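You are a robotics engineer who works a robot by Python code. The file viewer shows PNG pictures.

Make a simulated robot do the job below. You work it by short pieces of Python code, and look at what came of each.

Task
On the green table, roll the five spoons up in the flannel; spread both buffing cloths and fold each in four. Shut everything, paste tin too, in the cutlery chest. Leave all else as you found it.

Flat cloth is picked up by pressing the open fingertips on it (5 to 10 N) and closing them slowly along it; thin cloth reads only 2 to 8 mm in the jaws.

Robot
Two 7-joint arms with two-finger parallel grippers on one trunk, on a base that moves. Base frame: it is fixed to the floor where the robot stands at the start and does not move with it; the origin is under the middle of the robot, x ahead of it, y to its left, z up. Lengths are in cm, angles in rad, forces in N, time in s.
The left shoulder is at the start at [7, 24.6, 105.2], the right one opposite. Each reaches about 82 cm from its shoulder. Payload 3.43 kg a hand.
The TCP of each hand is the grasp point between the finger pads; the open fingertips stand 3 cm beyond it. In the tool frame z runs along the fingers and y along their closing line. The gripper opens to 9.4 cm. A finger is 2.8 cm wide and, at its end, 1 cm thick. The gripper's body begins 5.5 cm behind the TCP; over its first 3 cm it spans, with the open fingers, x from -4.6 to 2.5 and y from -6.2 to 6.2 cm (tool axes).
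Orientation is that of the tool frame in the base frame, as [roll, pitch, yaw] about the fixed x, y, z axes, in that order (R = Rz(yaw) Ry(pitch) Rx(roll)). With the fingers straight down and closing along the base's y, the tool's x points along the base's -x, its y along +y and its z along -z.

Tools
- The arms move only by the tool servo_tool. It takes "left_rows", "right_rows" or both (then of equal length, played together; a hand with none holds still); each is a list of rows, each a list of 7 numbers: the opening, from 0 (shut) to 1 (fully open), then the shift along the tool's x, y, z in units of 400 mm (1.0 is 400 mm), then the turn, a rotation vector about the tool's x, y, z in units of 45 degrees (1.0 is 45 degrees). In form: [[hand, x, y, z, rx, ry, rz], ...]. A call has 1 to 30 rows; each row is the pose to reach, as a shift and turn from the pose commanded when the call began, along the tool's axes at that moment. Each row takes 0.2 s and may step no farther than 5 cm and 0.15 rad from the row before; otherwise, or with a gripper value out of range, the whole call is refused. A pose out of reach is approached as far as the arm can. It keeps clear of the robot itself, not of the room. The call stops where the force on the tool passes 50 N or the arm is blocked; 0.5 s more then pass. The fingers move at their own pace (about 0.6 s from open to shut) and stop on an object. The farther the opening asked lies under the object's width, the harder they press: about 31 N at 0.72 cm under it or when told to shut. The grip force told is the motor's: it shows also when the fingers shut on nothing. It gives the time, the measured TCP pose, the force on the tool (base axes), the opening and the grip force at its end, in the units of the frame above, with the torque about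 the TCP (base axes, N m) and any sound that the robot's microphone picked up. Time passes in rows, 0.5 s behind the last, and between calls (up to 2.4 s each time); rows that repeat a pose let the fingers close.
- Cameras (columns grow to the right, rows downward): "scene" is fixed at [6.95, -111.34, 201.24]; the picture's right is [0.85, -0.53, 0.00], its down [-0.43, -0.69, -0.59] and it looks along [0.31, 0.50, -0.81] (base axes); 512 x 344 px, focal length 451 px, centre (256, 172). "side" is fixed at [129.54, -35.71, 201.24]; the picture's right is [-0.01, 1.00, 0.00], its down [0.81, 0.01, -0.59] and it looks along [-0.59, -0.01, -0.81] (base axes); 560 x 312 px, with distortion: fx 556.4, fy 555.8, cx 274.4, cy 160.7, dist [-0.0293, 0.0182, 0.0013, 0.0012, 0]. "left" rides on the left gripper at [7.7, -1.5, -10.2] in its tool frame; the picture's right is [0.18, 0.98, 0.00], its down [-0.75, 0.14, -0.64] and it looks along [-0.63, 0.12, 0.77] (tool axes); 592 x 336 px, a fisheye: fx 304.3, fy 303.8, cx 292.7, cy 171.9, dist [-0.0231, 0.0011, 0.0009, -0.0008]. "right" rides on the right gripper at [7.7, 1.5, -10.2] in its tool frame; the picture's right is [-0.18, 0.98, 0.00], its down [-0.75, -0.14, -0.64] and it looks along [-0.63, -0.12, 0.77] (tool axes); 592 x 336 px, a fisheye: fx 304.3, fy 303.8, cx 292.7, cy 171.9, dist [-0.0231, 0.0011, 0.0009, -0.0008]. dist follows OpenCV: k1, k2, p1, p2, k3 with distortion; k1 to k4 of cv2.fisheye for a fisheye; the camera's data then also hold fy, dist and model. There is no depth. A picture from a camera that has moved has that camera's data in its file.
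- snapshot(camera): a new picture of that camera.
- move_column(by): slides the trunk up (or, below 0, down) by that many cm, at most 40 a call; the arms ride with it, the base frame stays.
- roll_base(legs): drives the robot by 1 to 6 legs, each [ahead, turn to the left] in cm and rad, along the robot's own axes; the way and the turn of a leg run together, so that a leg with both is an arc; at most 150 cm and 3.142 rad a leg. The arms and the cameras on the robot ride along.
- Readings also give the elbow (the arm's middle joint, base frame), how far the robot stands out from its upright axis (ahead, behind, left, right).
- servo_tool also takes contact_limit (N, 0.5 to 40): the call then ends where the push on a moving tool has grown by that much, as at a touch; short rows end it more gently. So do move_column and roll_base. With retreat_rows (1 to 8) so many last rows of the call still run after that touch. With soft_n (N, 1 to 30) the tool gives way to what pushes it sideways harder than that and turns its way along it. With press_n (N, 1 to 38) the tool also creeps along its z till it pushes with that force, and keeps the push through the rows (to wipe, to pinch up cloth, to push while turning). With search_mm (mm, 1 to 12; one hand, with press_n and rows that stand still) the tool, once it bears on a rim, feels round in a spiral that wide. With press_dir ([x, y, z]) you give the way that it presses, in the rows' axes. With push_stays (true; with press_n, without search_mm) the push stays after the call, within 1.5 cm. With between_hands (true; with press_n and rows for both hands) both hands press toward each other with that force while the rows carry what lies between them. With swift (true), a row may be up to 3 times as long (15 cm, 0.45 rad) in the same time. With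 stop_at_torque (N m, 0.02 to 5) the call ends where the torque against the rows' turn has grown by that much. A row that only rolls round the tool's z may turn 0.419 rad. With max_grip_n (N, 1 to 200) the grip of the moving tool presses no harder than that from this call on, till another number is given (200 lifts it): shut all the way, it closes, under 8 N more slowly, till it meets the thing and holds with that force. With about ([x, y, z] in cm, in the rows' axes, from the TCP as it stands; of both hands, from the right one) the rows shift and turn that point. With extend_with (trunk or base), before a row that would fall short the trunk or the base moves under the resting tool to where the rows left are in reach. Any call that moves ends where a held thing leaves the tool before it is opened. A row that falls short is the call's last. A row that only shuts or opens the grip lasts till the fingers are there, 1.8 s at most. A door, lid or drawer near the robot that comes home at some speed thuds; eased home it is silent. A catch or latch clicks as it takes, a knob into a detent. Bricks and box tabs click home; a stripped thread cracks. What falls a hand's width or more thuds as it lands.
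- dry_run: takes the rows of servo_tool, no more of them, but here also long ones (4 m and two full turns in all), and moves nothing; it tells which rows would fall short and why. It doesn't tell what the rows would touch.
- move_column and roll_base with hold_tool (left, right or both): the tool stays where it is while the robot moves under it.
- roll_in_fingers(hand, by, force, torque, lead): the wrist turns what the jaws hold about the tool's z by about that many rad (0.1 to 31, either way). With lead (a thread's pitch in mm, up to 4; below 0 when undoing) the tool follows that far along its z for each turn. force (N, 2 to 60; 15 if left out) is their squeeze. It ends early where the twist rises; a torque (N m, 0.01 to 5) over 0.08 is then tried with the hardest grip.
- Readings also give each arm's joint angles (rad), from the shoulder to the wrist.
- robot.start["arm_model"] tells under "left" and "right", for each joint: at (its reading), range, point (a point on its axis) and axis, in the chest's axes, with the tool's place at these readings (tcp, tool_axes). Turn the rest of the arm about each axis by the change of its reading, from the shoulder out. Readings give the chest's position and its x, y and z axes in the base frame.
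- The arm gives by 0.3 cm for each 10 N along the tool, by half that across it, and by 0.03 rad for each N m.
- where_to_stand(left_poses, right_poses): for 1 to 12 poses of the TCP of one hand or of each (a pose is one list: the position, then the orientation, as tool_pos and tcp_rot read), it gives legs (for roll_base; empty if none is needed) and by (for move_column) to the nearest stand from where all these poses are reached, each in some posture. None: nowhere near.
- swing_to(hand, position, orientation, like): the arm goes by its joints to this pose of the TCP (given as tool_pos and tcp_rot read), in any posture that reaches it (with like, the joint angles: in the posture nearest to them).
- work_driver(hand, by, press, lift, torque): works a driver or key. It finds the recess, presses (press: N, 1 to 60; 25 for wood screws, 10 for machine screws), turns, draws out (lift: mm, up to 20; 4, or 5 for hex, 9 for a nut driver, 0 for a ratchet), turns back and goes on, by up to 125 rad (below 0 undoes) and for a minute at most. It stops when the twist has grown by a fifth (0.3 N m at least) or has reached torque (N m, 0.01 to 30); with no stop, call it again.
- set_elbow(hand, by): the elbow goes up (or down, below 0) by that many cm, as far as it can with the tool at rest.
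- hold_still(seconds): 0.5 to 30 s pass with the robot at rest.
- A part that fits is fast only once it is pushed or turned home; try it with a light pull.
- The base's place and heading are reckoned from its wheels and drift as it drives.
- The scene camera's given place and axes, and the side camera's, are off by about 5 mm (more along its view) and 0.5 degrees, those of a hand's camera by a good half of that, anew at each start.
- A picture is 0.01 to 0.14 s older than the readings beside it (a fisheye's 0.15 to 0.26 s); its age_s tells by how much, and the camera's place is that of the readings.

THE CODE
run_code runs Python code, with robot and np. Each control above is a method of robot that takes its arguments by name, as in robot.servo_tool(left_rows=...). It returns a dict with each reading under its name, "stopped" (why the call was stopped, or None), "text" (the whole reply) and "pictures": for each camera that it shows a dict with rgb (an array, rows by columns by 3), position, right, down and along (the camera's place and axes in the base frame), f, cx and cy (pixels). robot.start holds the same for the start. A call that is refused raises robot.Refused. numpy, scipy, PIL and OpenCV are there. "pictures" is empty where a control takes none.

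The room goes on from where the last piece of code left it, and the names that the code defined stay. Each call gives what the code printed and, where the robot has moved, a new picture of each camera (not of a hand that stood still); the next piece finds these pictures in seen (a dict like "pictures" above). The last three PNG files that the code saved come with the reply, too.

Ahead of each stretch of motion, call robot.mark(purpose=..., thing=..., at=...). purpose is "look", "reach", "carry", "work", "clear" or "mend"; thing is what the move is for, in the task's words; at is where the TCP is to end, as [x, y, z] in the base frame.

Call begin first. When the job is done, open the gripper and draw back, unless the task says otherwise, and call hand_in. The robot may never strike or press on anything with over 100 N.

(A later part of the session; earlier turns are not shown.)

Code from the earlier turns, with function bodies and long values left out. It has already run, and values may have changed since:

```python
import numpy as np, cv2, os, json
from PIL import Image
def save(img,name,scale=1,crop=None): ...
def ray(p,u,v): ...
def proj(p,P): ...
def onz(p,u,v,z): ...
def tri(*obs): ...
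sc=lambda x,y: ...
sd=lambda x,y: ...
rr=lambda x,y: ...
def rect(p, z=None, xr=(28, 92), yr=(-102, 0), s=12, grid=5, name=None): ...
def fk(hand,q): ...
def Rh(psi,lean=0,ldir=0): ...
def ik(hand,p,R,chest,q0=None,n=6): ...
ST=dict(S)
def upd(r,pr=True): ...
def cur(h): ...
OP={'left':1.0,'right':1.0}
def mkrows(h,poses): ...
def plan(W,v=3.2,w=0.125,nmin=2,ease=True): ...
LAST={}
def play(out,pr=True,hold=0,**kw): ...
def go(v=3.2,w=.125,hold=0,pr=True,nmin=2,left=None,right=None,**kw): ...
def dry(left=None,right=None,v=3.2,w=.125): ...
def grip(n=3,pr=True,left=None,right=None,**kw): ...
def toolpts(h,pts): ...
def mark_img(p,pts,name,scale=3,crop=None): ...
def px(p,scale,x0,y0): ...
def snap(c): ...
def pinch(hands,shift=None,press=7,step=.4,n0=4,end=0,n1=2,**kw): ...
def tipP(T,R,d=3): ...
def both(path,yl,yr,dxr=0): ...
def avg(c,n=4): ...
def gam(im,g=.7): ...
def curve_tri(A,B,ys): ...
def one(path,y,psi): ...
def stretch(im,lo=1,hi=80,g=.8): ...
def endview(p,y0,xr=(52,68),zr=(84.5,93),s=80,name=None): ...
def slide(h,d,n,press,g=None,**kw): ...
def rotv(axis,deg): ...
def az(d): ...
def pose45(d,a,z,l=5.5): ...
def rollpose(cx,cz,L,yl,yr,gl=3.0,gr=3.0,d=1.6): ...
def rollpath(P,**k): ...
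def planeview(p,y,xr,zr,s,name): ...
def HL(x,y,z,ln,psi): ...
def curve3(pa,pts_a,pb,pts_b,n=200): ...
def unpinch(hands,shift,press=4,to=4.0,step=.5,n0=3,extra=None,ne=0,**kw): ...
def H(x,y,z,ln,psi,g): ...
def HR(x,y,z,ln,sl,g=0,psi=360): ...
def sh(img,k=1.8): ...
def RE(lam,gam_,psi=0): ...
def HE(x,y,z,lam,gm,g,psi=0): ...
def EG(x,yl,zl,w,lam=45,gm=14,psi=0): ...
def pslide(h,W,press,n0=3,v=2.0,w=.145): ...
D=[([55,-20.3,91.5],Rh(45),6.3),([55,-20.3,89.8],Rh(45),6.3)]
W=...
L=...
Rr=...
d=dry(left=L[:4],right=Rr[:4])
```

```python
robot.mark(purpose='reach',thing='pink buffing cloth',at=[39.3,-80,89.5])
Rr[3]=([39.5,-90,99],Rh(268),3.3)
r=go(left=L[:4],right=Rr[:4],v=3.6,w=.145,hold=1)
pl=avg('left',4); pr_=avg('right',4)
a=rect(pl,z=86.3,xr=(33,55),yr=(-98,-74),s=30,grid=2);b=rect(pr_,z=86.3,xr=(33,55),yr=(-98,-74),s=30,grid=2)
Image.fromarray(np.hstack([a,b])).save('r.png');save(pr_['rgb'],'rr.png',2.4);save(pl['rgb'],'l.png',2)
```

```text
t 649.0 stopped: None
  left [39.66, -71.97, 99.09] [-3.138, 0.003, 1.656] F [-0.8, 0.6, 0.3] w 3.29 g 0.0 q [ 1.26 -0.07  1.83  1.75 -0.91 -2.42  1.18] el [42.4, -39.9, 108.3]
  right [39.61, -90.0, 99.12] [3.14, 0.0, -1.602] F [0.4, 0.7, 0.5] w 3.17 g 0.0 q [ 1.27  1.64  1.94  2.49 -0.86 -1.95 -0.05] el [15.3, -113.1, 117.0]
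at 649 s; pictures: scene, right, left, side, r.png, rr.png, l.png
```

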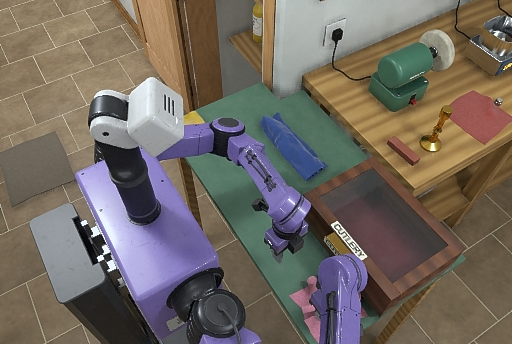

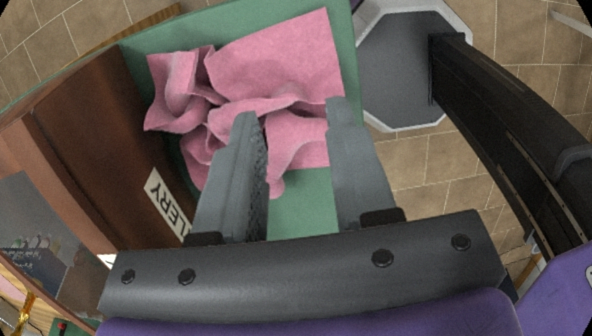

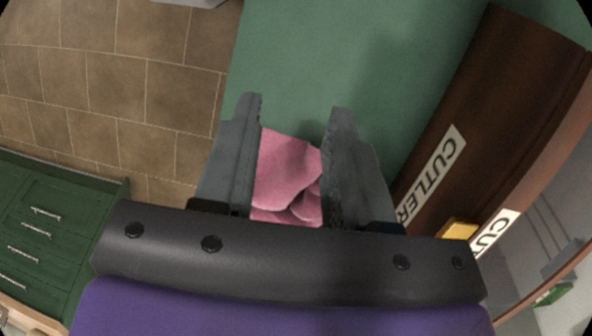

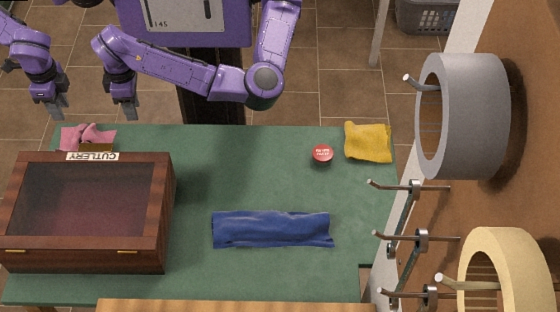

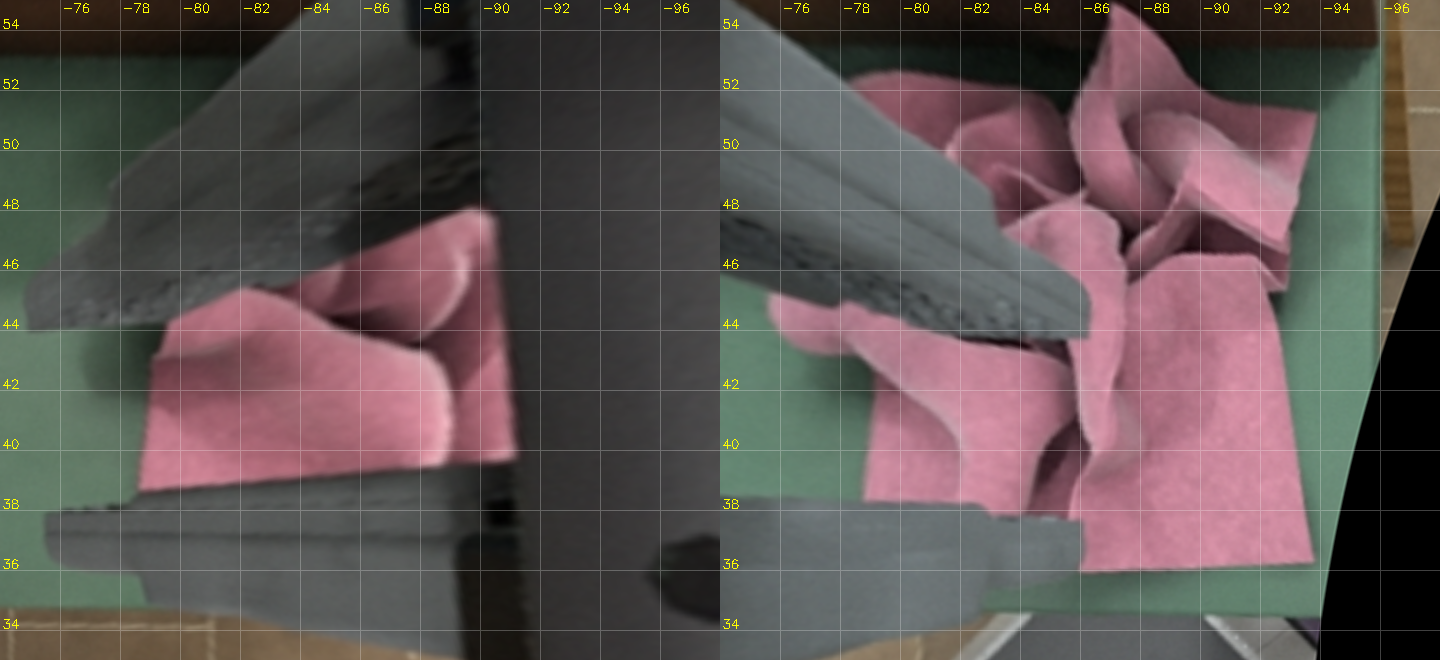

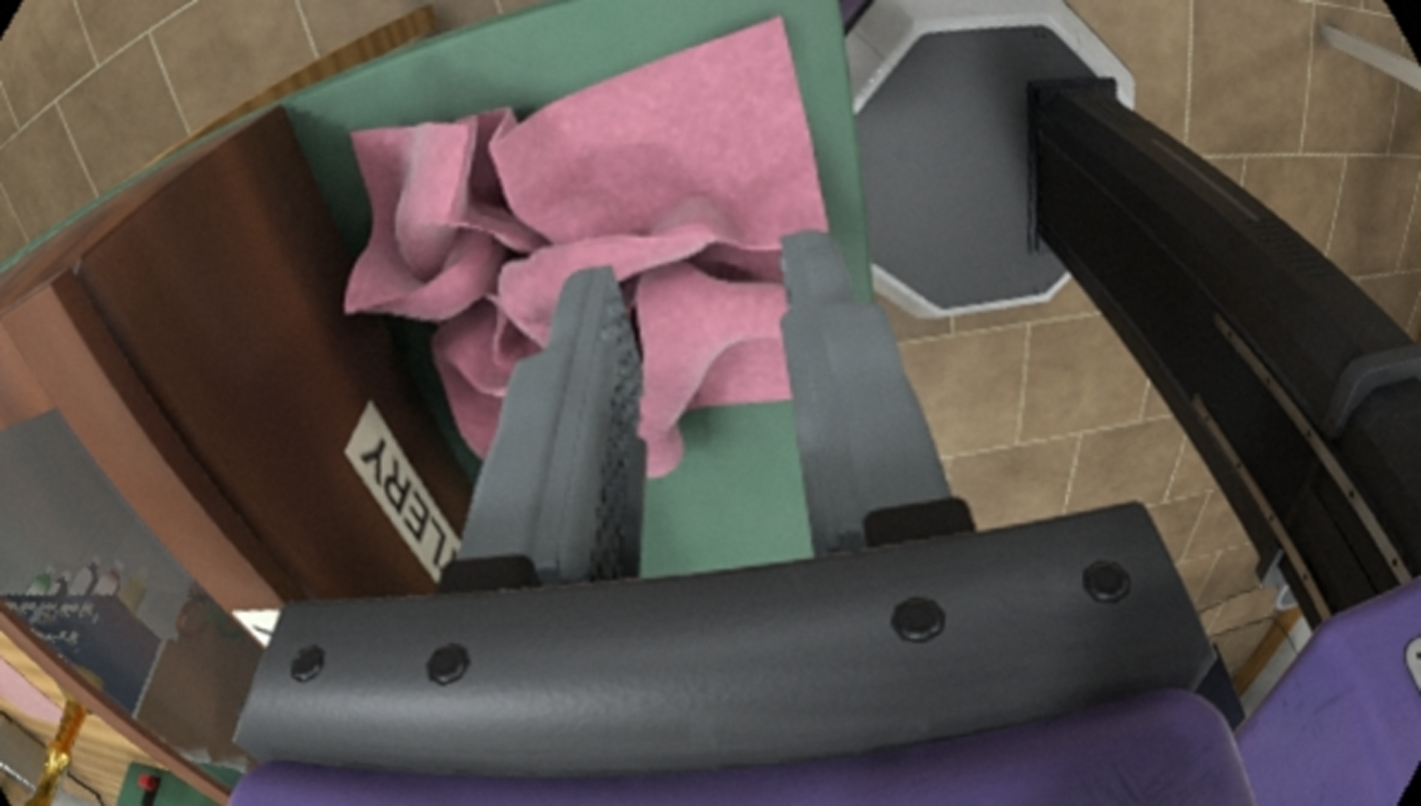

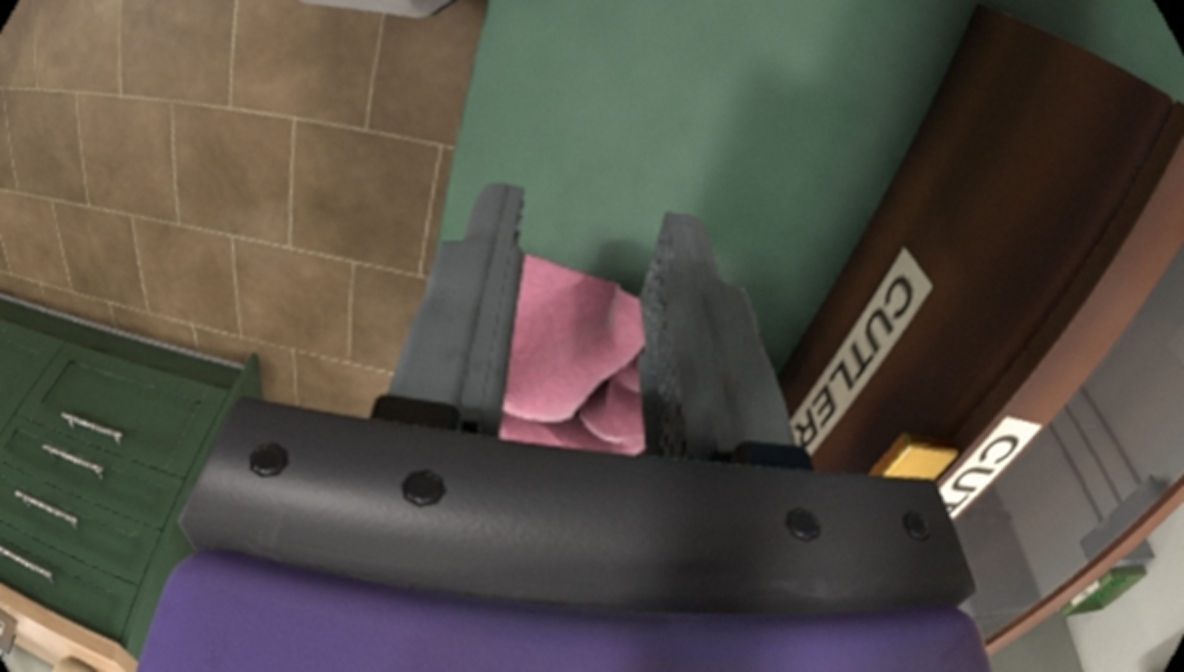

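```python
L=[([39.0,-78,94],Rh(90),3.3),([38.9,-79.7,90.2],Rh(90),3.3)]
Rr=[([38.5,-92.2,94],Rh(270),3.3),([38.35,-92.5,90.2],Rh(270),3.3)]
d=dry(left=L,right=Rr)
if 'every row is in reach' in d['text']:
    r=go(left=L,right=Rr,v=2.6,hold=1)
    pl=avg('left',3); pr_=avg('right',3)
    a=rect(pl,z=86.2,xr=(33,46),yr=(-86,-74),s=50,grid=1)
    b=rect(pr_,z=86.2,xr=(33,46),yr=(-98,-86),s=50,grid=1)
    Image.fromarray(np.hstack([a,b])).save('r.png')
```

```text
6 rows; every row is in reach
t 650.9 stopped: None
  left [38.92, -79.7, 90.22] [3.135, 0.0, 1.571] F [-0.8, -0.4, 0.5] w 3.29 g 0.1 q [ 1.05 -0.31  1.74  1.42 -1.33 -2.25  0.87] el [38.2, -46.6, 103.3]
  right [38.34, -92.54, 90.16] [-3.138, -0.004, -1.571] F [0.5, 0.6, 0.2] w 3.17 g 0.0 q [ 1.09  1.72  1.76  2.48 -1.29 -1.6  -0.32] el [13.1, -113.1, 117.4]
at 651 s; pictures: scene, right, left, side, r.png
```

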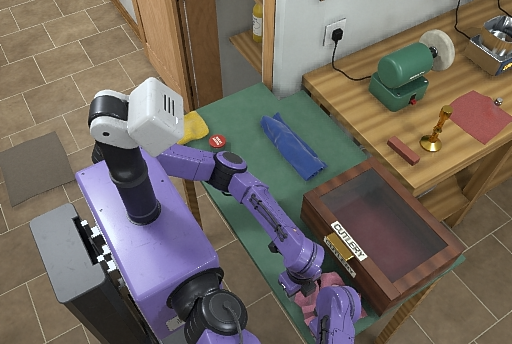

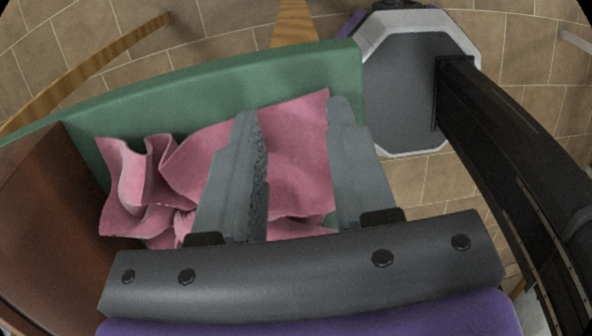

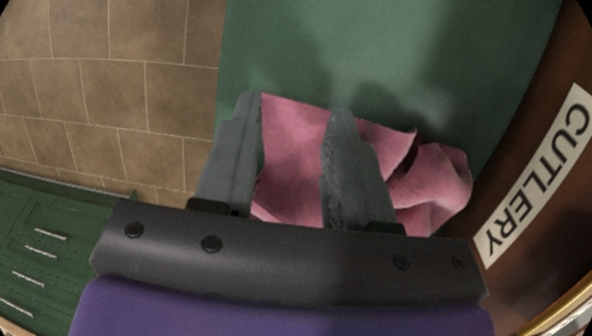

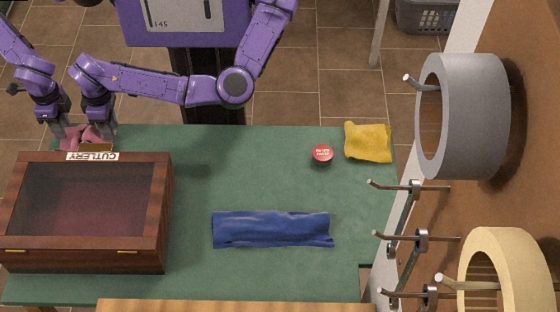

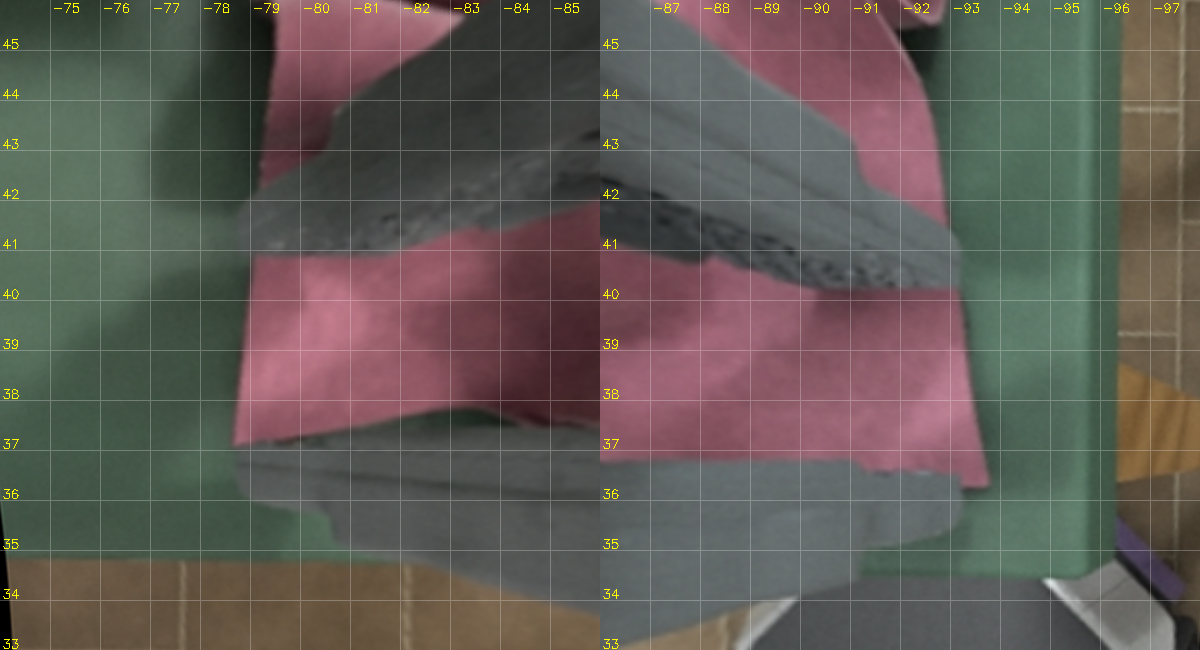

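```python
r=go(left=[([39.5,-79.85,89.6],Rh(94),3.3)],right=[([38.4,-92.5,89.6],Rh(270),3.3)],v=1.0,pr=False)
robot.mark(purpose='work',thing='pink buffing cloth',at=[40.3,-79.8,89.1])
r=pinch(['left','right'],shift={'left':[0.8,0.05,0],'right':[0.8,0,0]},press=7,n0=3)
pl=avg('left',3); pr_=avg('right',3)
a=cv2.resize(pl['rgb'][20:260,160:460],None,fx=2.5,fy=2.5,interpolation=cv2.INTER_CUBIC)
b=cv2.resize(pr_['rgb'][20:260,140:440],None,fx=2.5,fy=2.5,interpolation=cv2.INTER_CUBIC)
Image.fromarray(np.hstack([a,b])).save('r.png')
```

```text
t 654.5 stopped: None
  left [40.03, -79.77, 89.11] [-3.138, 0.007, 1.632] F [-2.5, -0.2, 5.9] w 0.0 g 3.2 q [ 1.04 -0.3   1.74  1.37 -1.36 -2.19  0.84] el [38.2, -46.5, 103.2]
  right [39.01, -92.42, 89.15] [3.138, 0.004, -1.571] F [-2.2, 0.1, 8.5] w 0.0 g 1.5 q [ 1.08  1.68  1.74  2.44 -1.31 -1.58 -0.33] el [14.2, -113.1, 116.8]
at 654 s; pictures: scene, right, left, side, r.png
```

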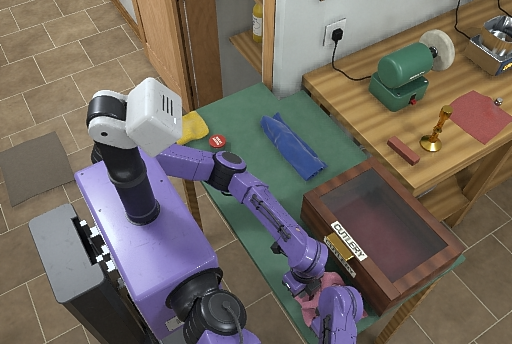

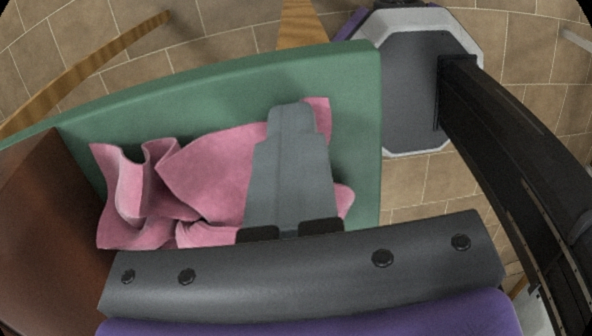

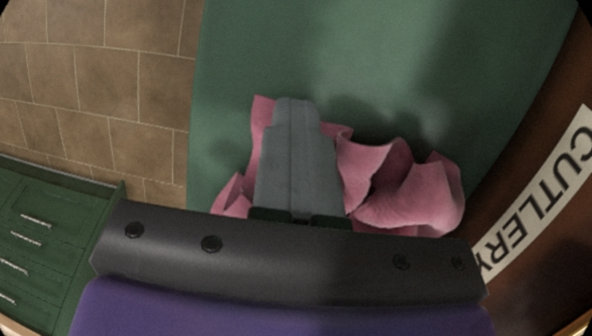

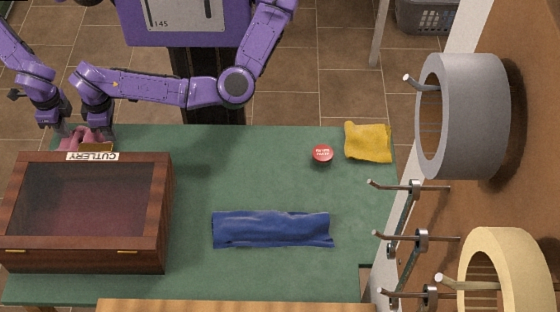

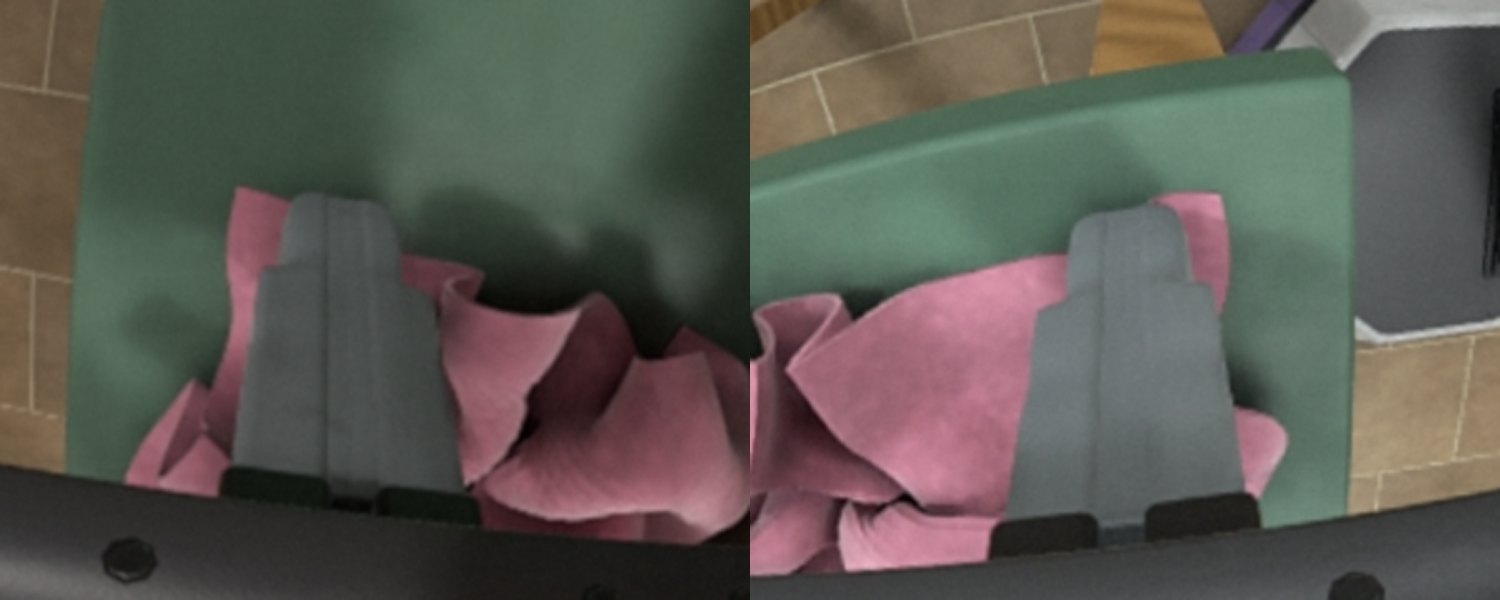

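```python
print(cur('left'),cur('right'))
ps=avg('side',6); pc=avg('scene',6); pl=avg('left',4); pr_=avg('right',4)
save(ps['rgb'],'side.png',2); save(pl['rgb'],'left.png',2); save(pr_['rgb'],'right.png',2)
```

```text
(array([ 40.03, -79.77,  89.11]), array([[-0.06116397,  0.99812274, -0.00315777],
       [ 0.99810319,  0.06113997, -0.00720654],
       [-0.00699994, -0.00359256, -0.99996905]])) (array([ 39.01, -92.42,  89.15]), array([[-2.03671574e-04, -9.99993529e-01, -3.59183110e-03],
       [-9.99991979e-01,  1.89301344e-04,  4.00069516e-03],
       [-3.99998933e-03,  3.59261712e-03, -9.99985546e-01]]))
at 654 s; pictures: side.png, left.png, right.png
```

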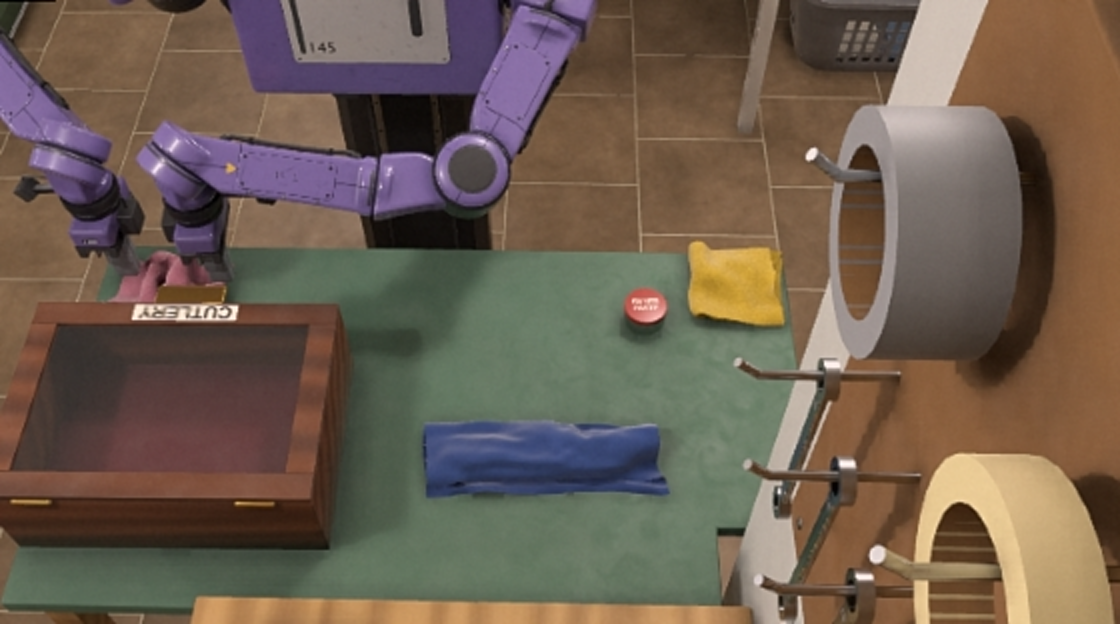

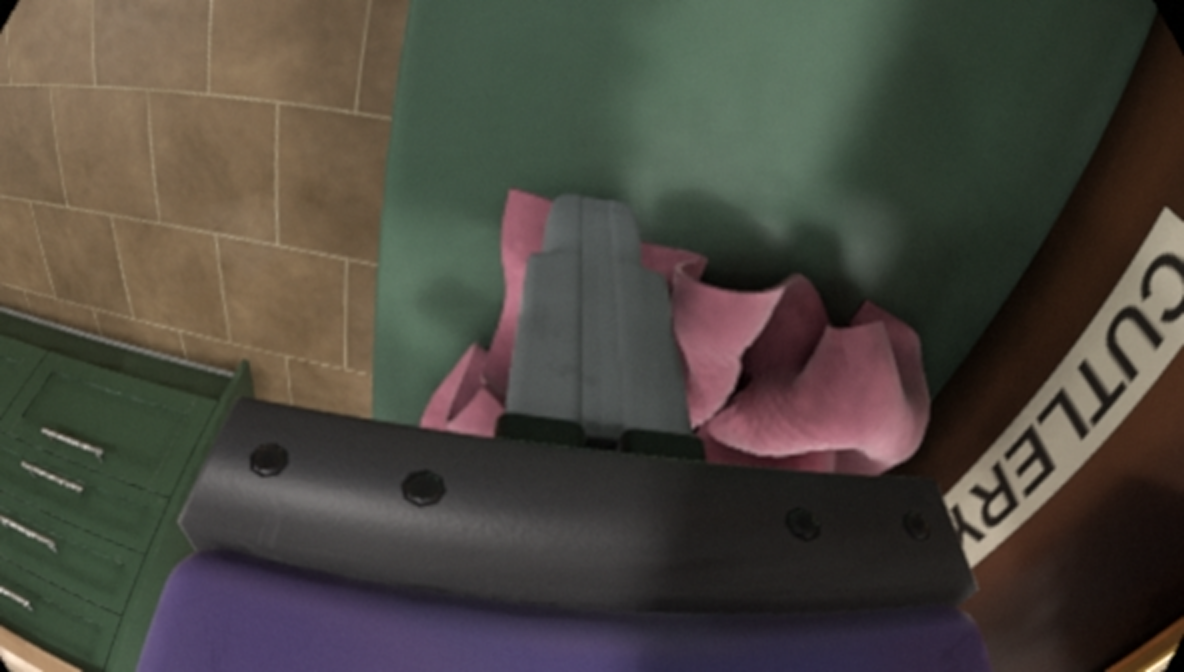

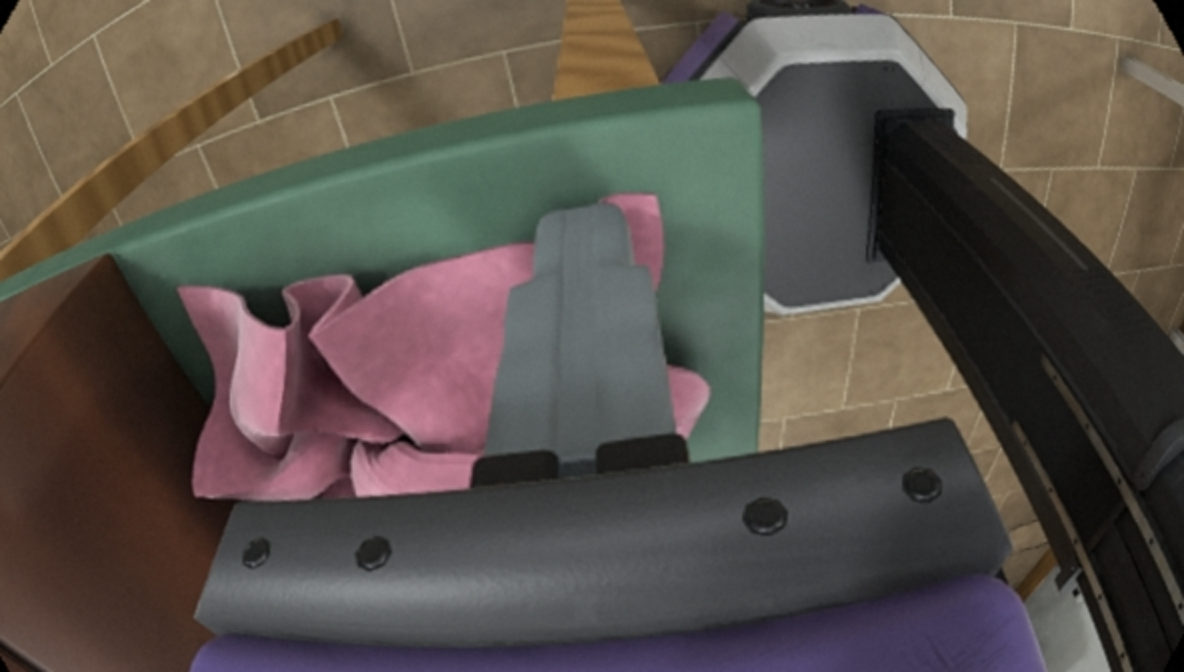

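```python
a=rect(pl,86.15,(33,56),(-97,-74),36,2);b=rect(pr_,86.15,(33,56),(-97,-74),36,2)
Image.fromarray(np.hstack([sh(a),sh(b)])).save('a.png')
save(sh(pc['rgb']),'sc.png',3)
# start pictures of pink and yellow
P=robot.start['pictures']
print(P.keys())
a=rect(P['scene'],86.5,(30,60),(-100,-70),24,5);b=rect(P['side'],86.5,(30,60),(-100,-70),24,5)
Image.fromarray(np.hstack([a,b])).save('b.png')
```

```text
dict_keys(['scene', 'right', 'left', 'side'])
at 654 s; pictures: a.png, sc.png, b.png
```

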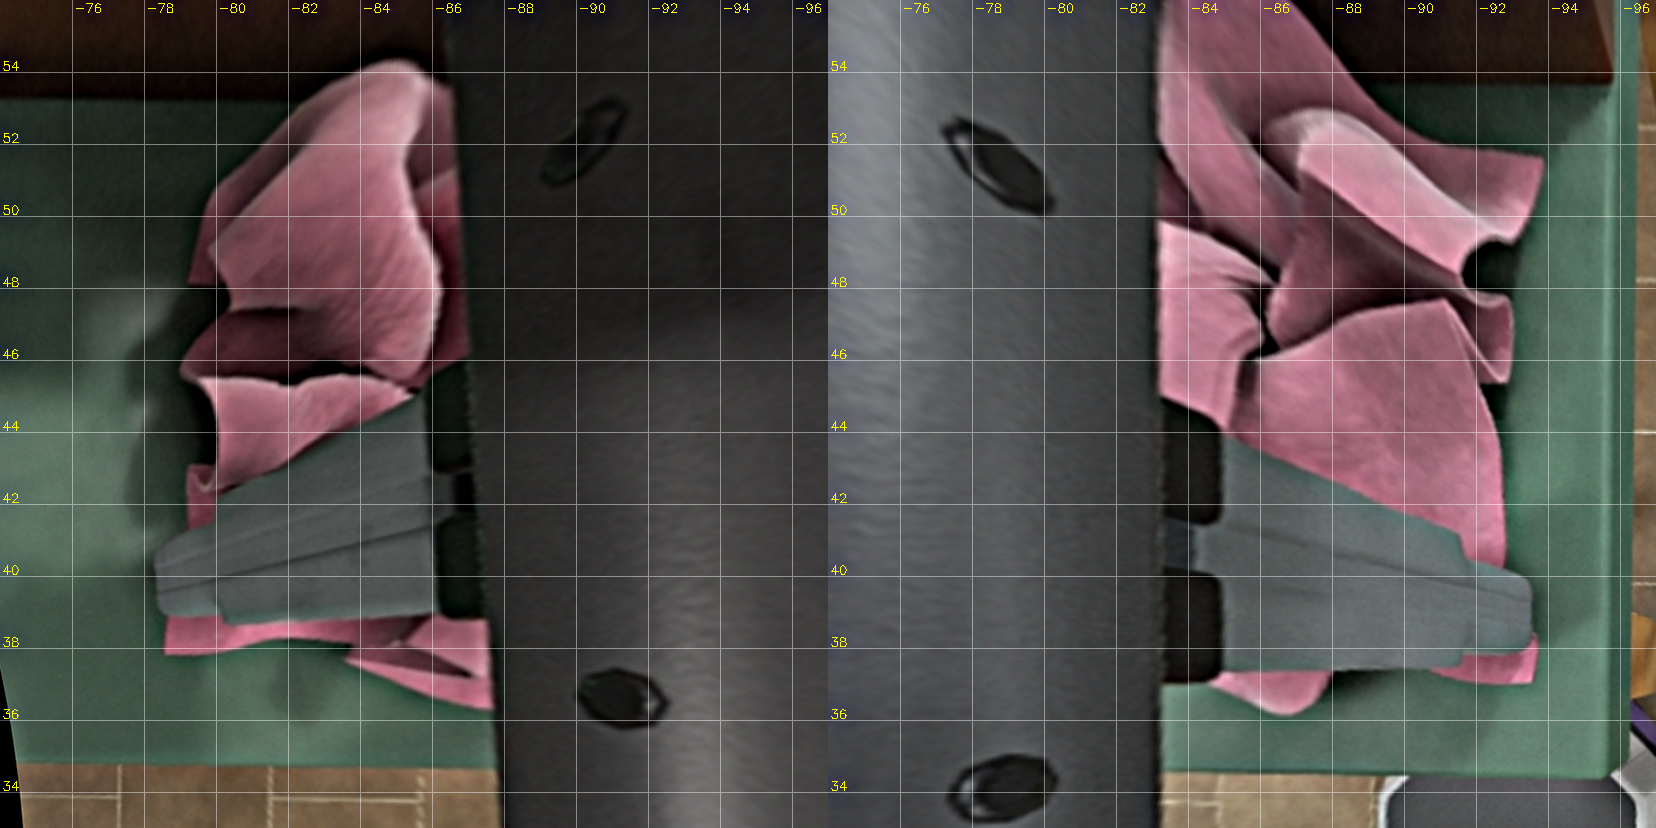

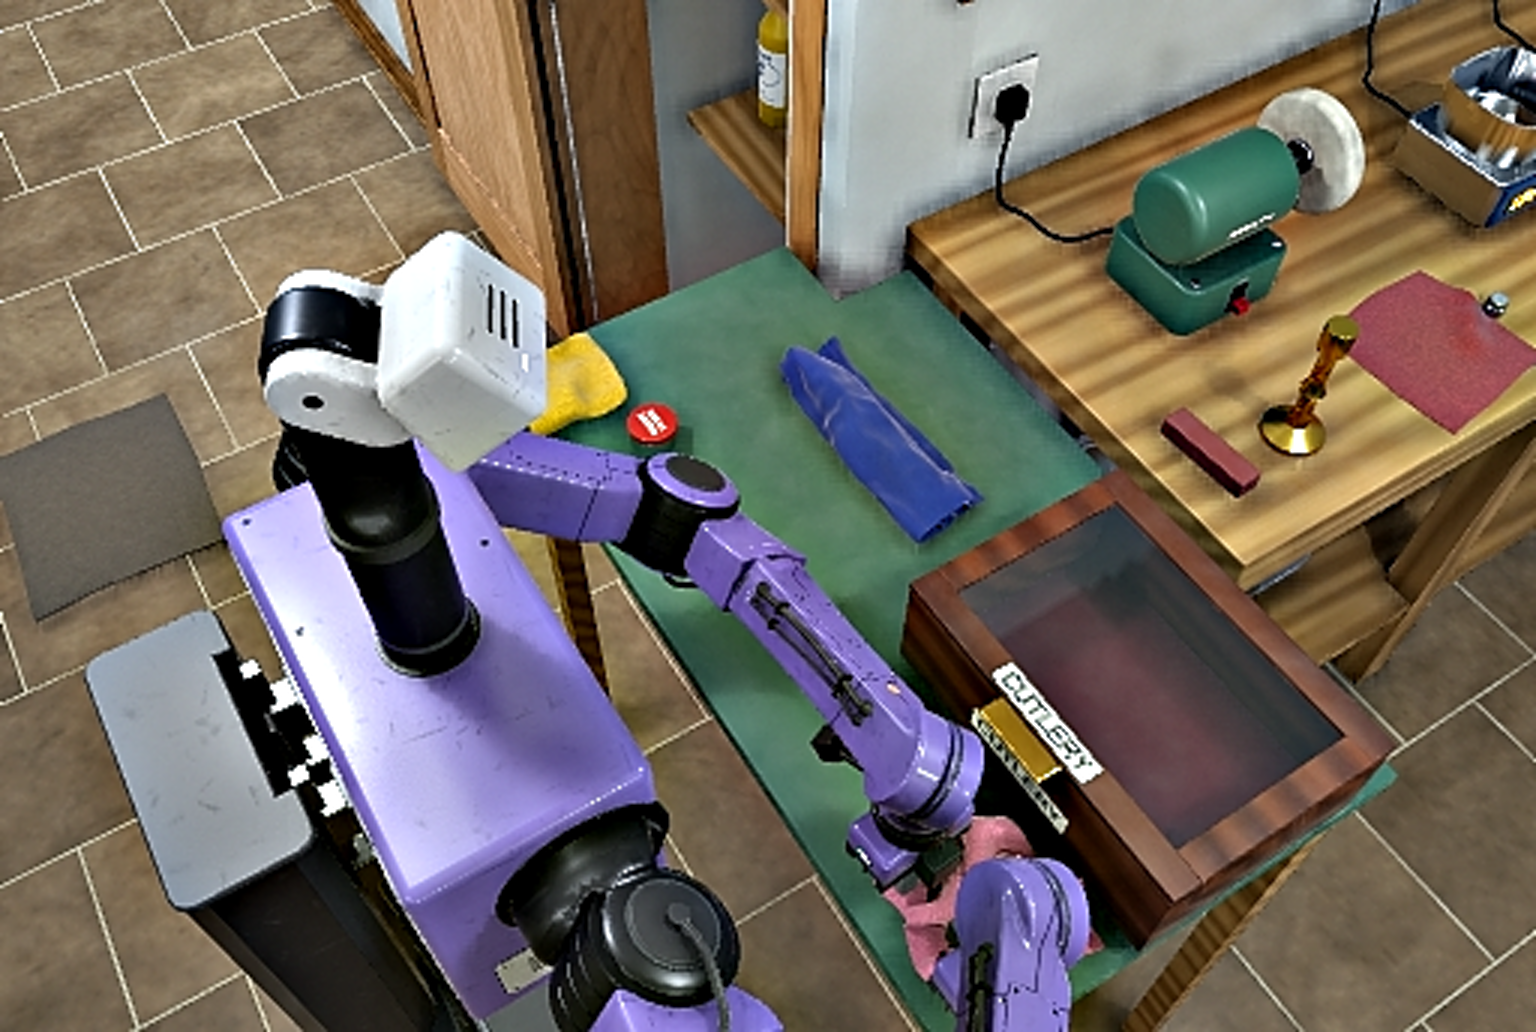

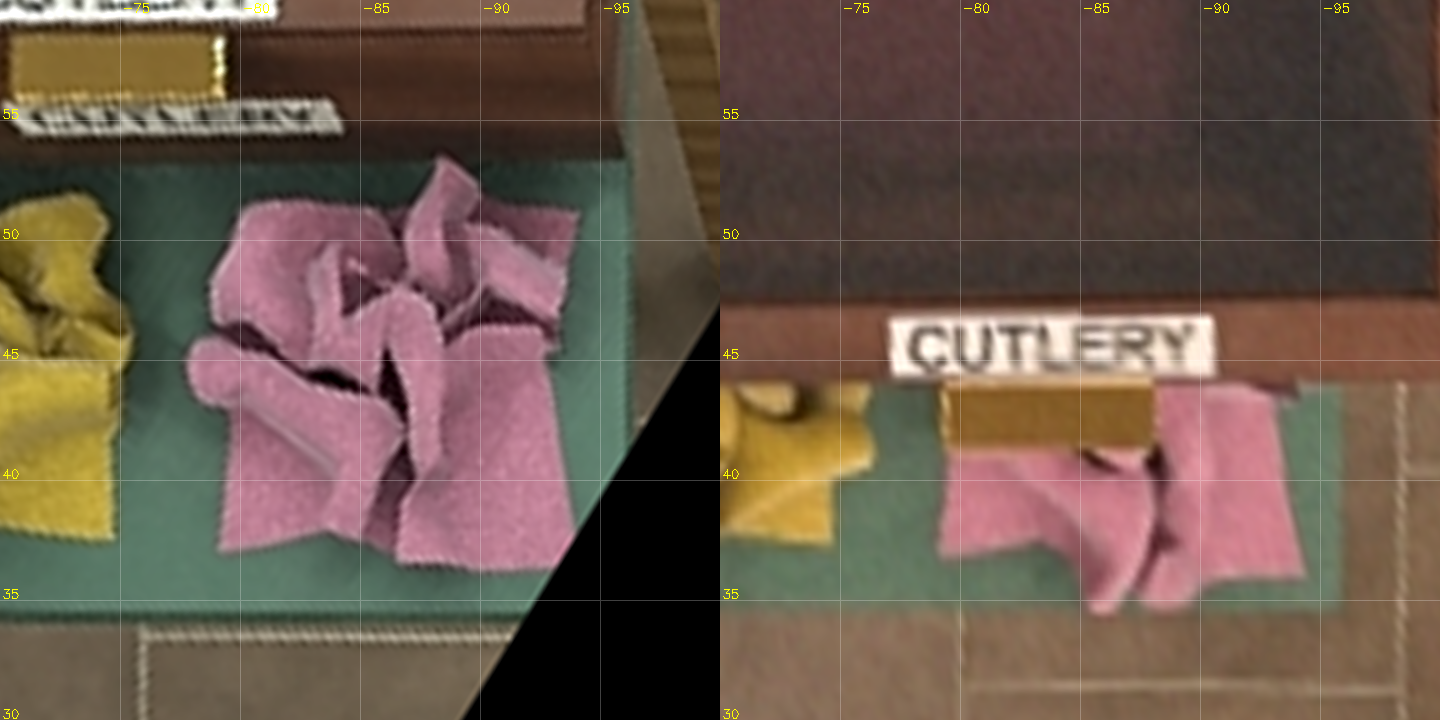

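```python
save(sh(pl['rgb']),'l.png',6,(200,70,480,250))
save(sh(pr_['rgb']),'r.png',6,(80,80,370,260))
```

```text
at 654 s; pictures: l.png, r.png
```

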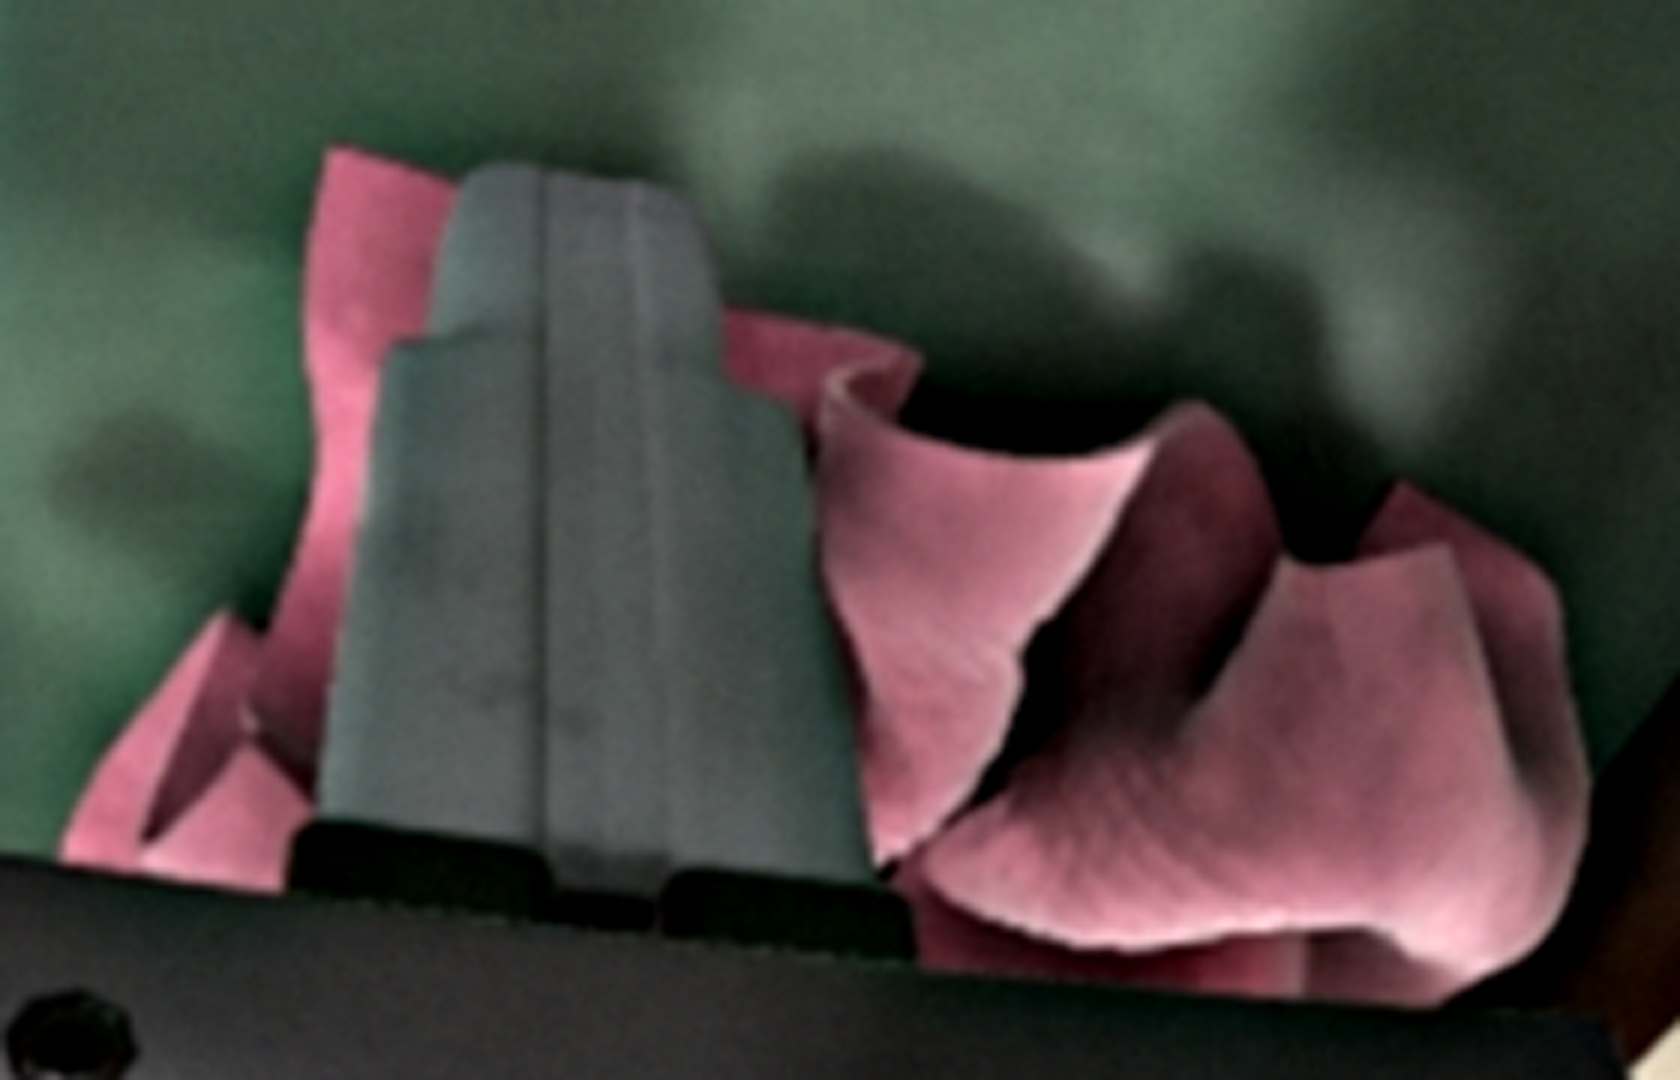

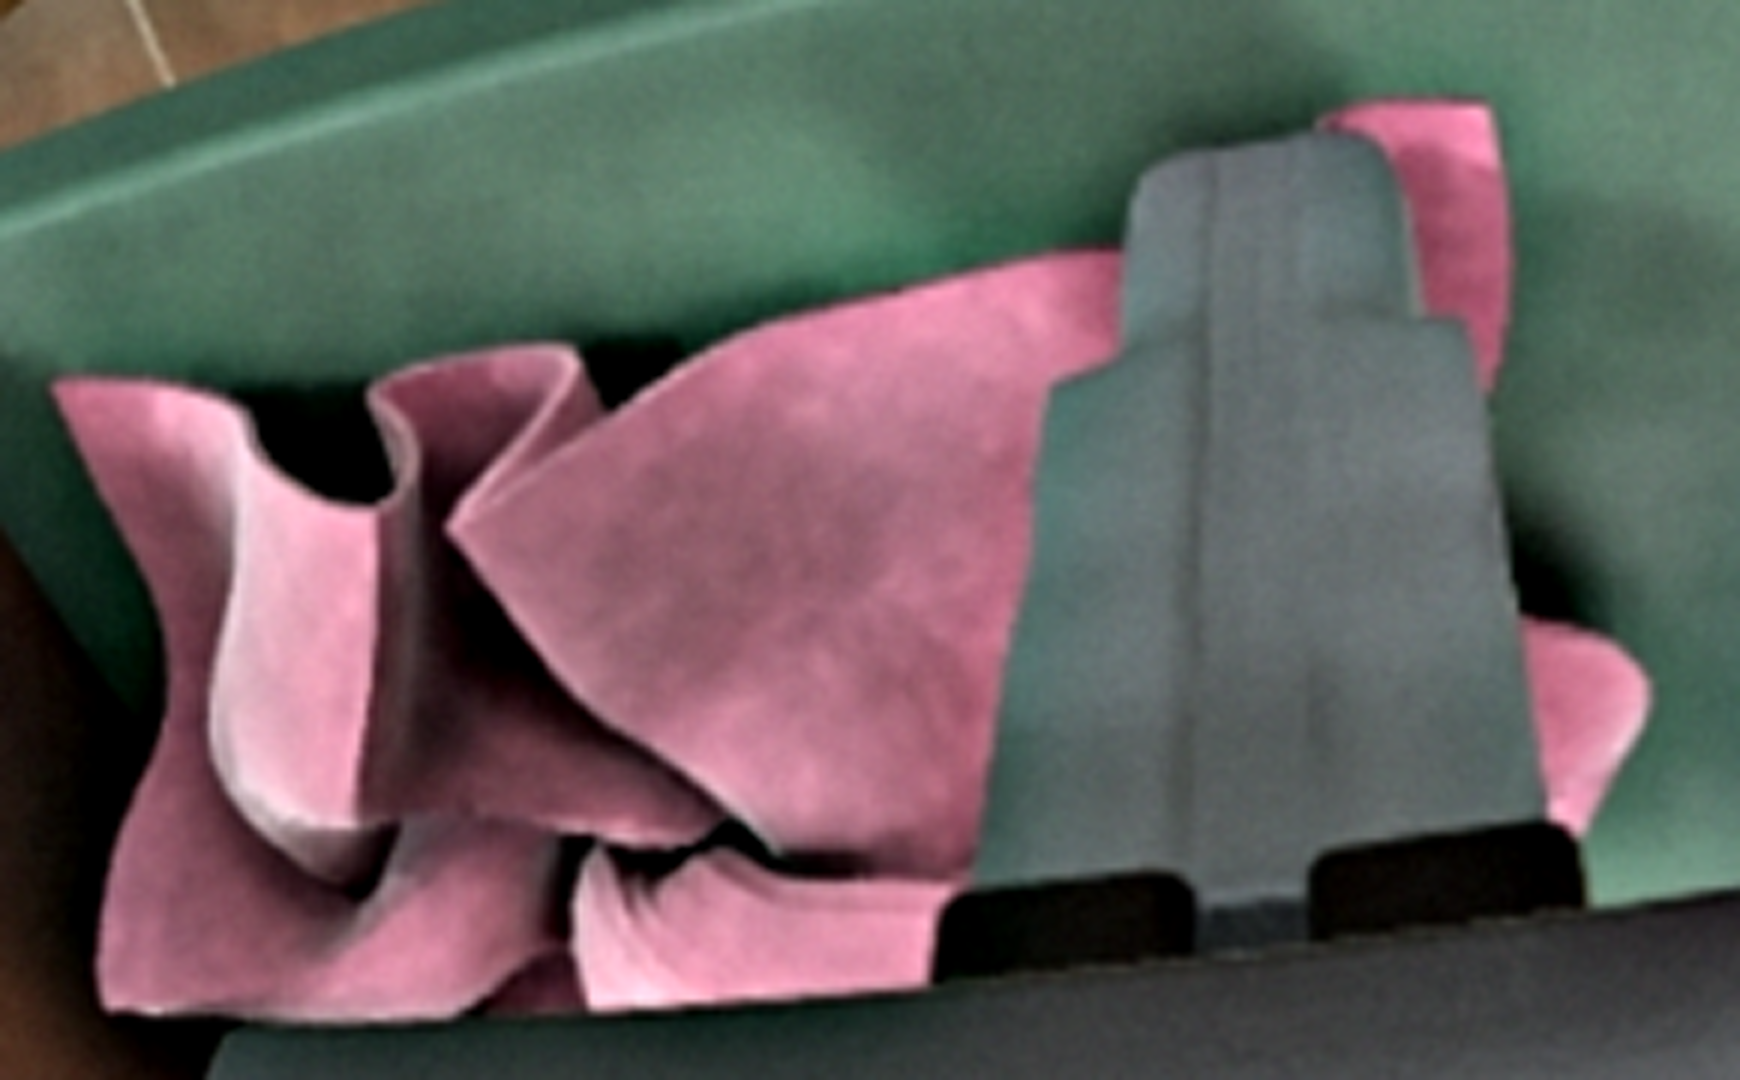

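```python
robot.mark(purpose='mend',thing='pink buffing cloth',at=[40.2,-79.8,89.7])
WL=[H(40.0,-79.8,86.75,0,94,0.6),H(40.15,-79.85,86.7,0,94,4.3)]
WR=[H(39.1,-92.4,86.8,0,270,0.6),H(39.5,-92.3,86.75,0,270,4.7)]
d=dry(left=WL,right=WR)
if 'every row is in reach' in d['text']:
    go(left=WL,right=WR,hold=3)
    pl=avg('left',4); pr_=avg('right',4)
    a=rect(pl,86.2,(33,50),(-88,-74),48,1);b=rect(pr_,86.2,(33,50),(-97,-83),48,1)
    Image.fromarray(np.hstack([sh(a),sh(b)])).save('a.png')
    save(sh(pl['rgb']),'l.png',5,(180,60,480,250))
    save(sh(pr_['rgb']),'r.png',5,(100,60,400,260))
```

```text
3 rows; every row is in reach
t 655.7 stopped: None
  left [40.39, -79.83, 89.46] [3.138, -0.003, 1.648] F [-0.8, 0.4, 0.0] w 4.28 g 0.1 q [ 1.06 -0.31  1.74  1.36 -1.35 -2.2   0.87] el [38.3, -46.7, 103.8]
  right [39.65, -92.38, 89.47] [-3.138, -0.002, -1.571] F [0.2, 0.5, 0.1] w 4.69 g 0.0 q [ 1.09  1.67  1.74  2.43 -1.3  -1.6  -0.31] el [14.5, -113.1, 116.6]
at 656 s; pictures: scene, right, left, side, a.png, l.png, r.png
```

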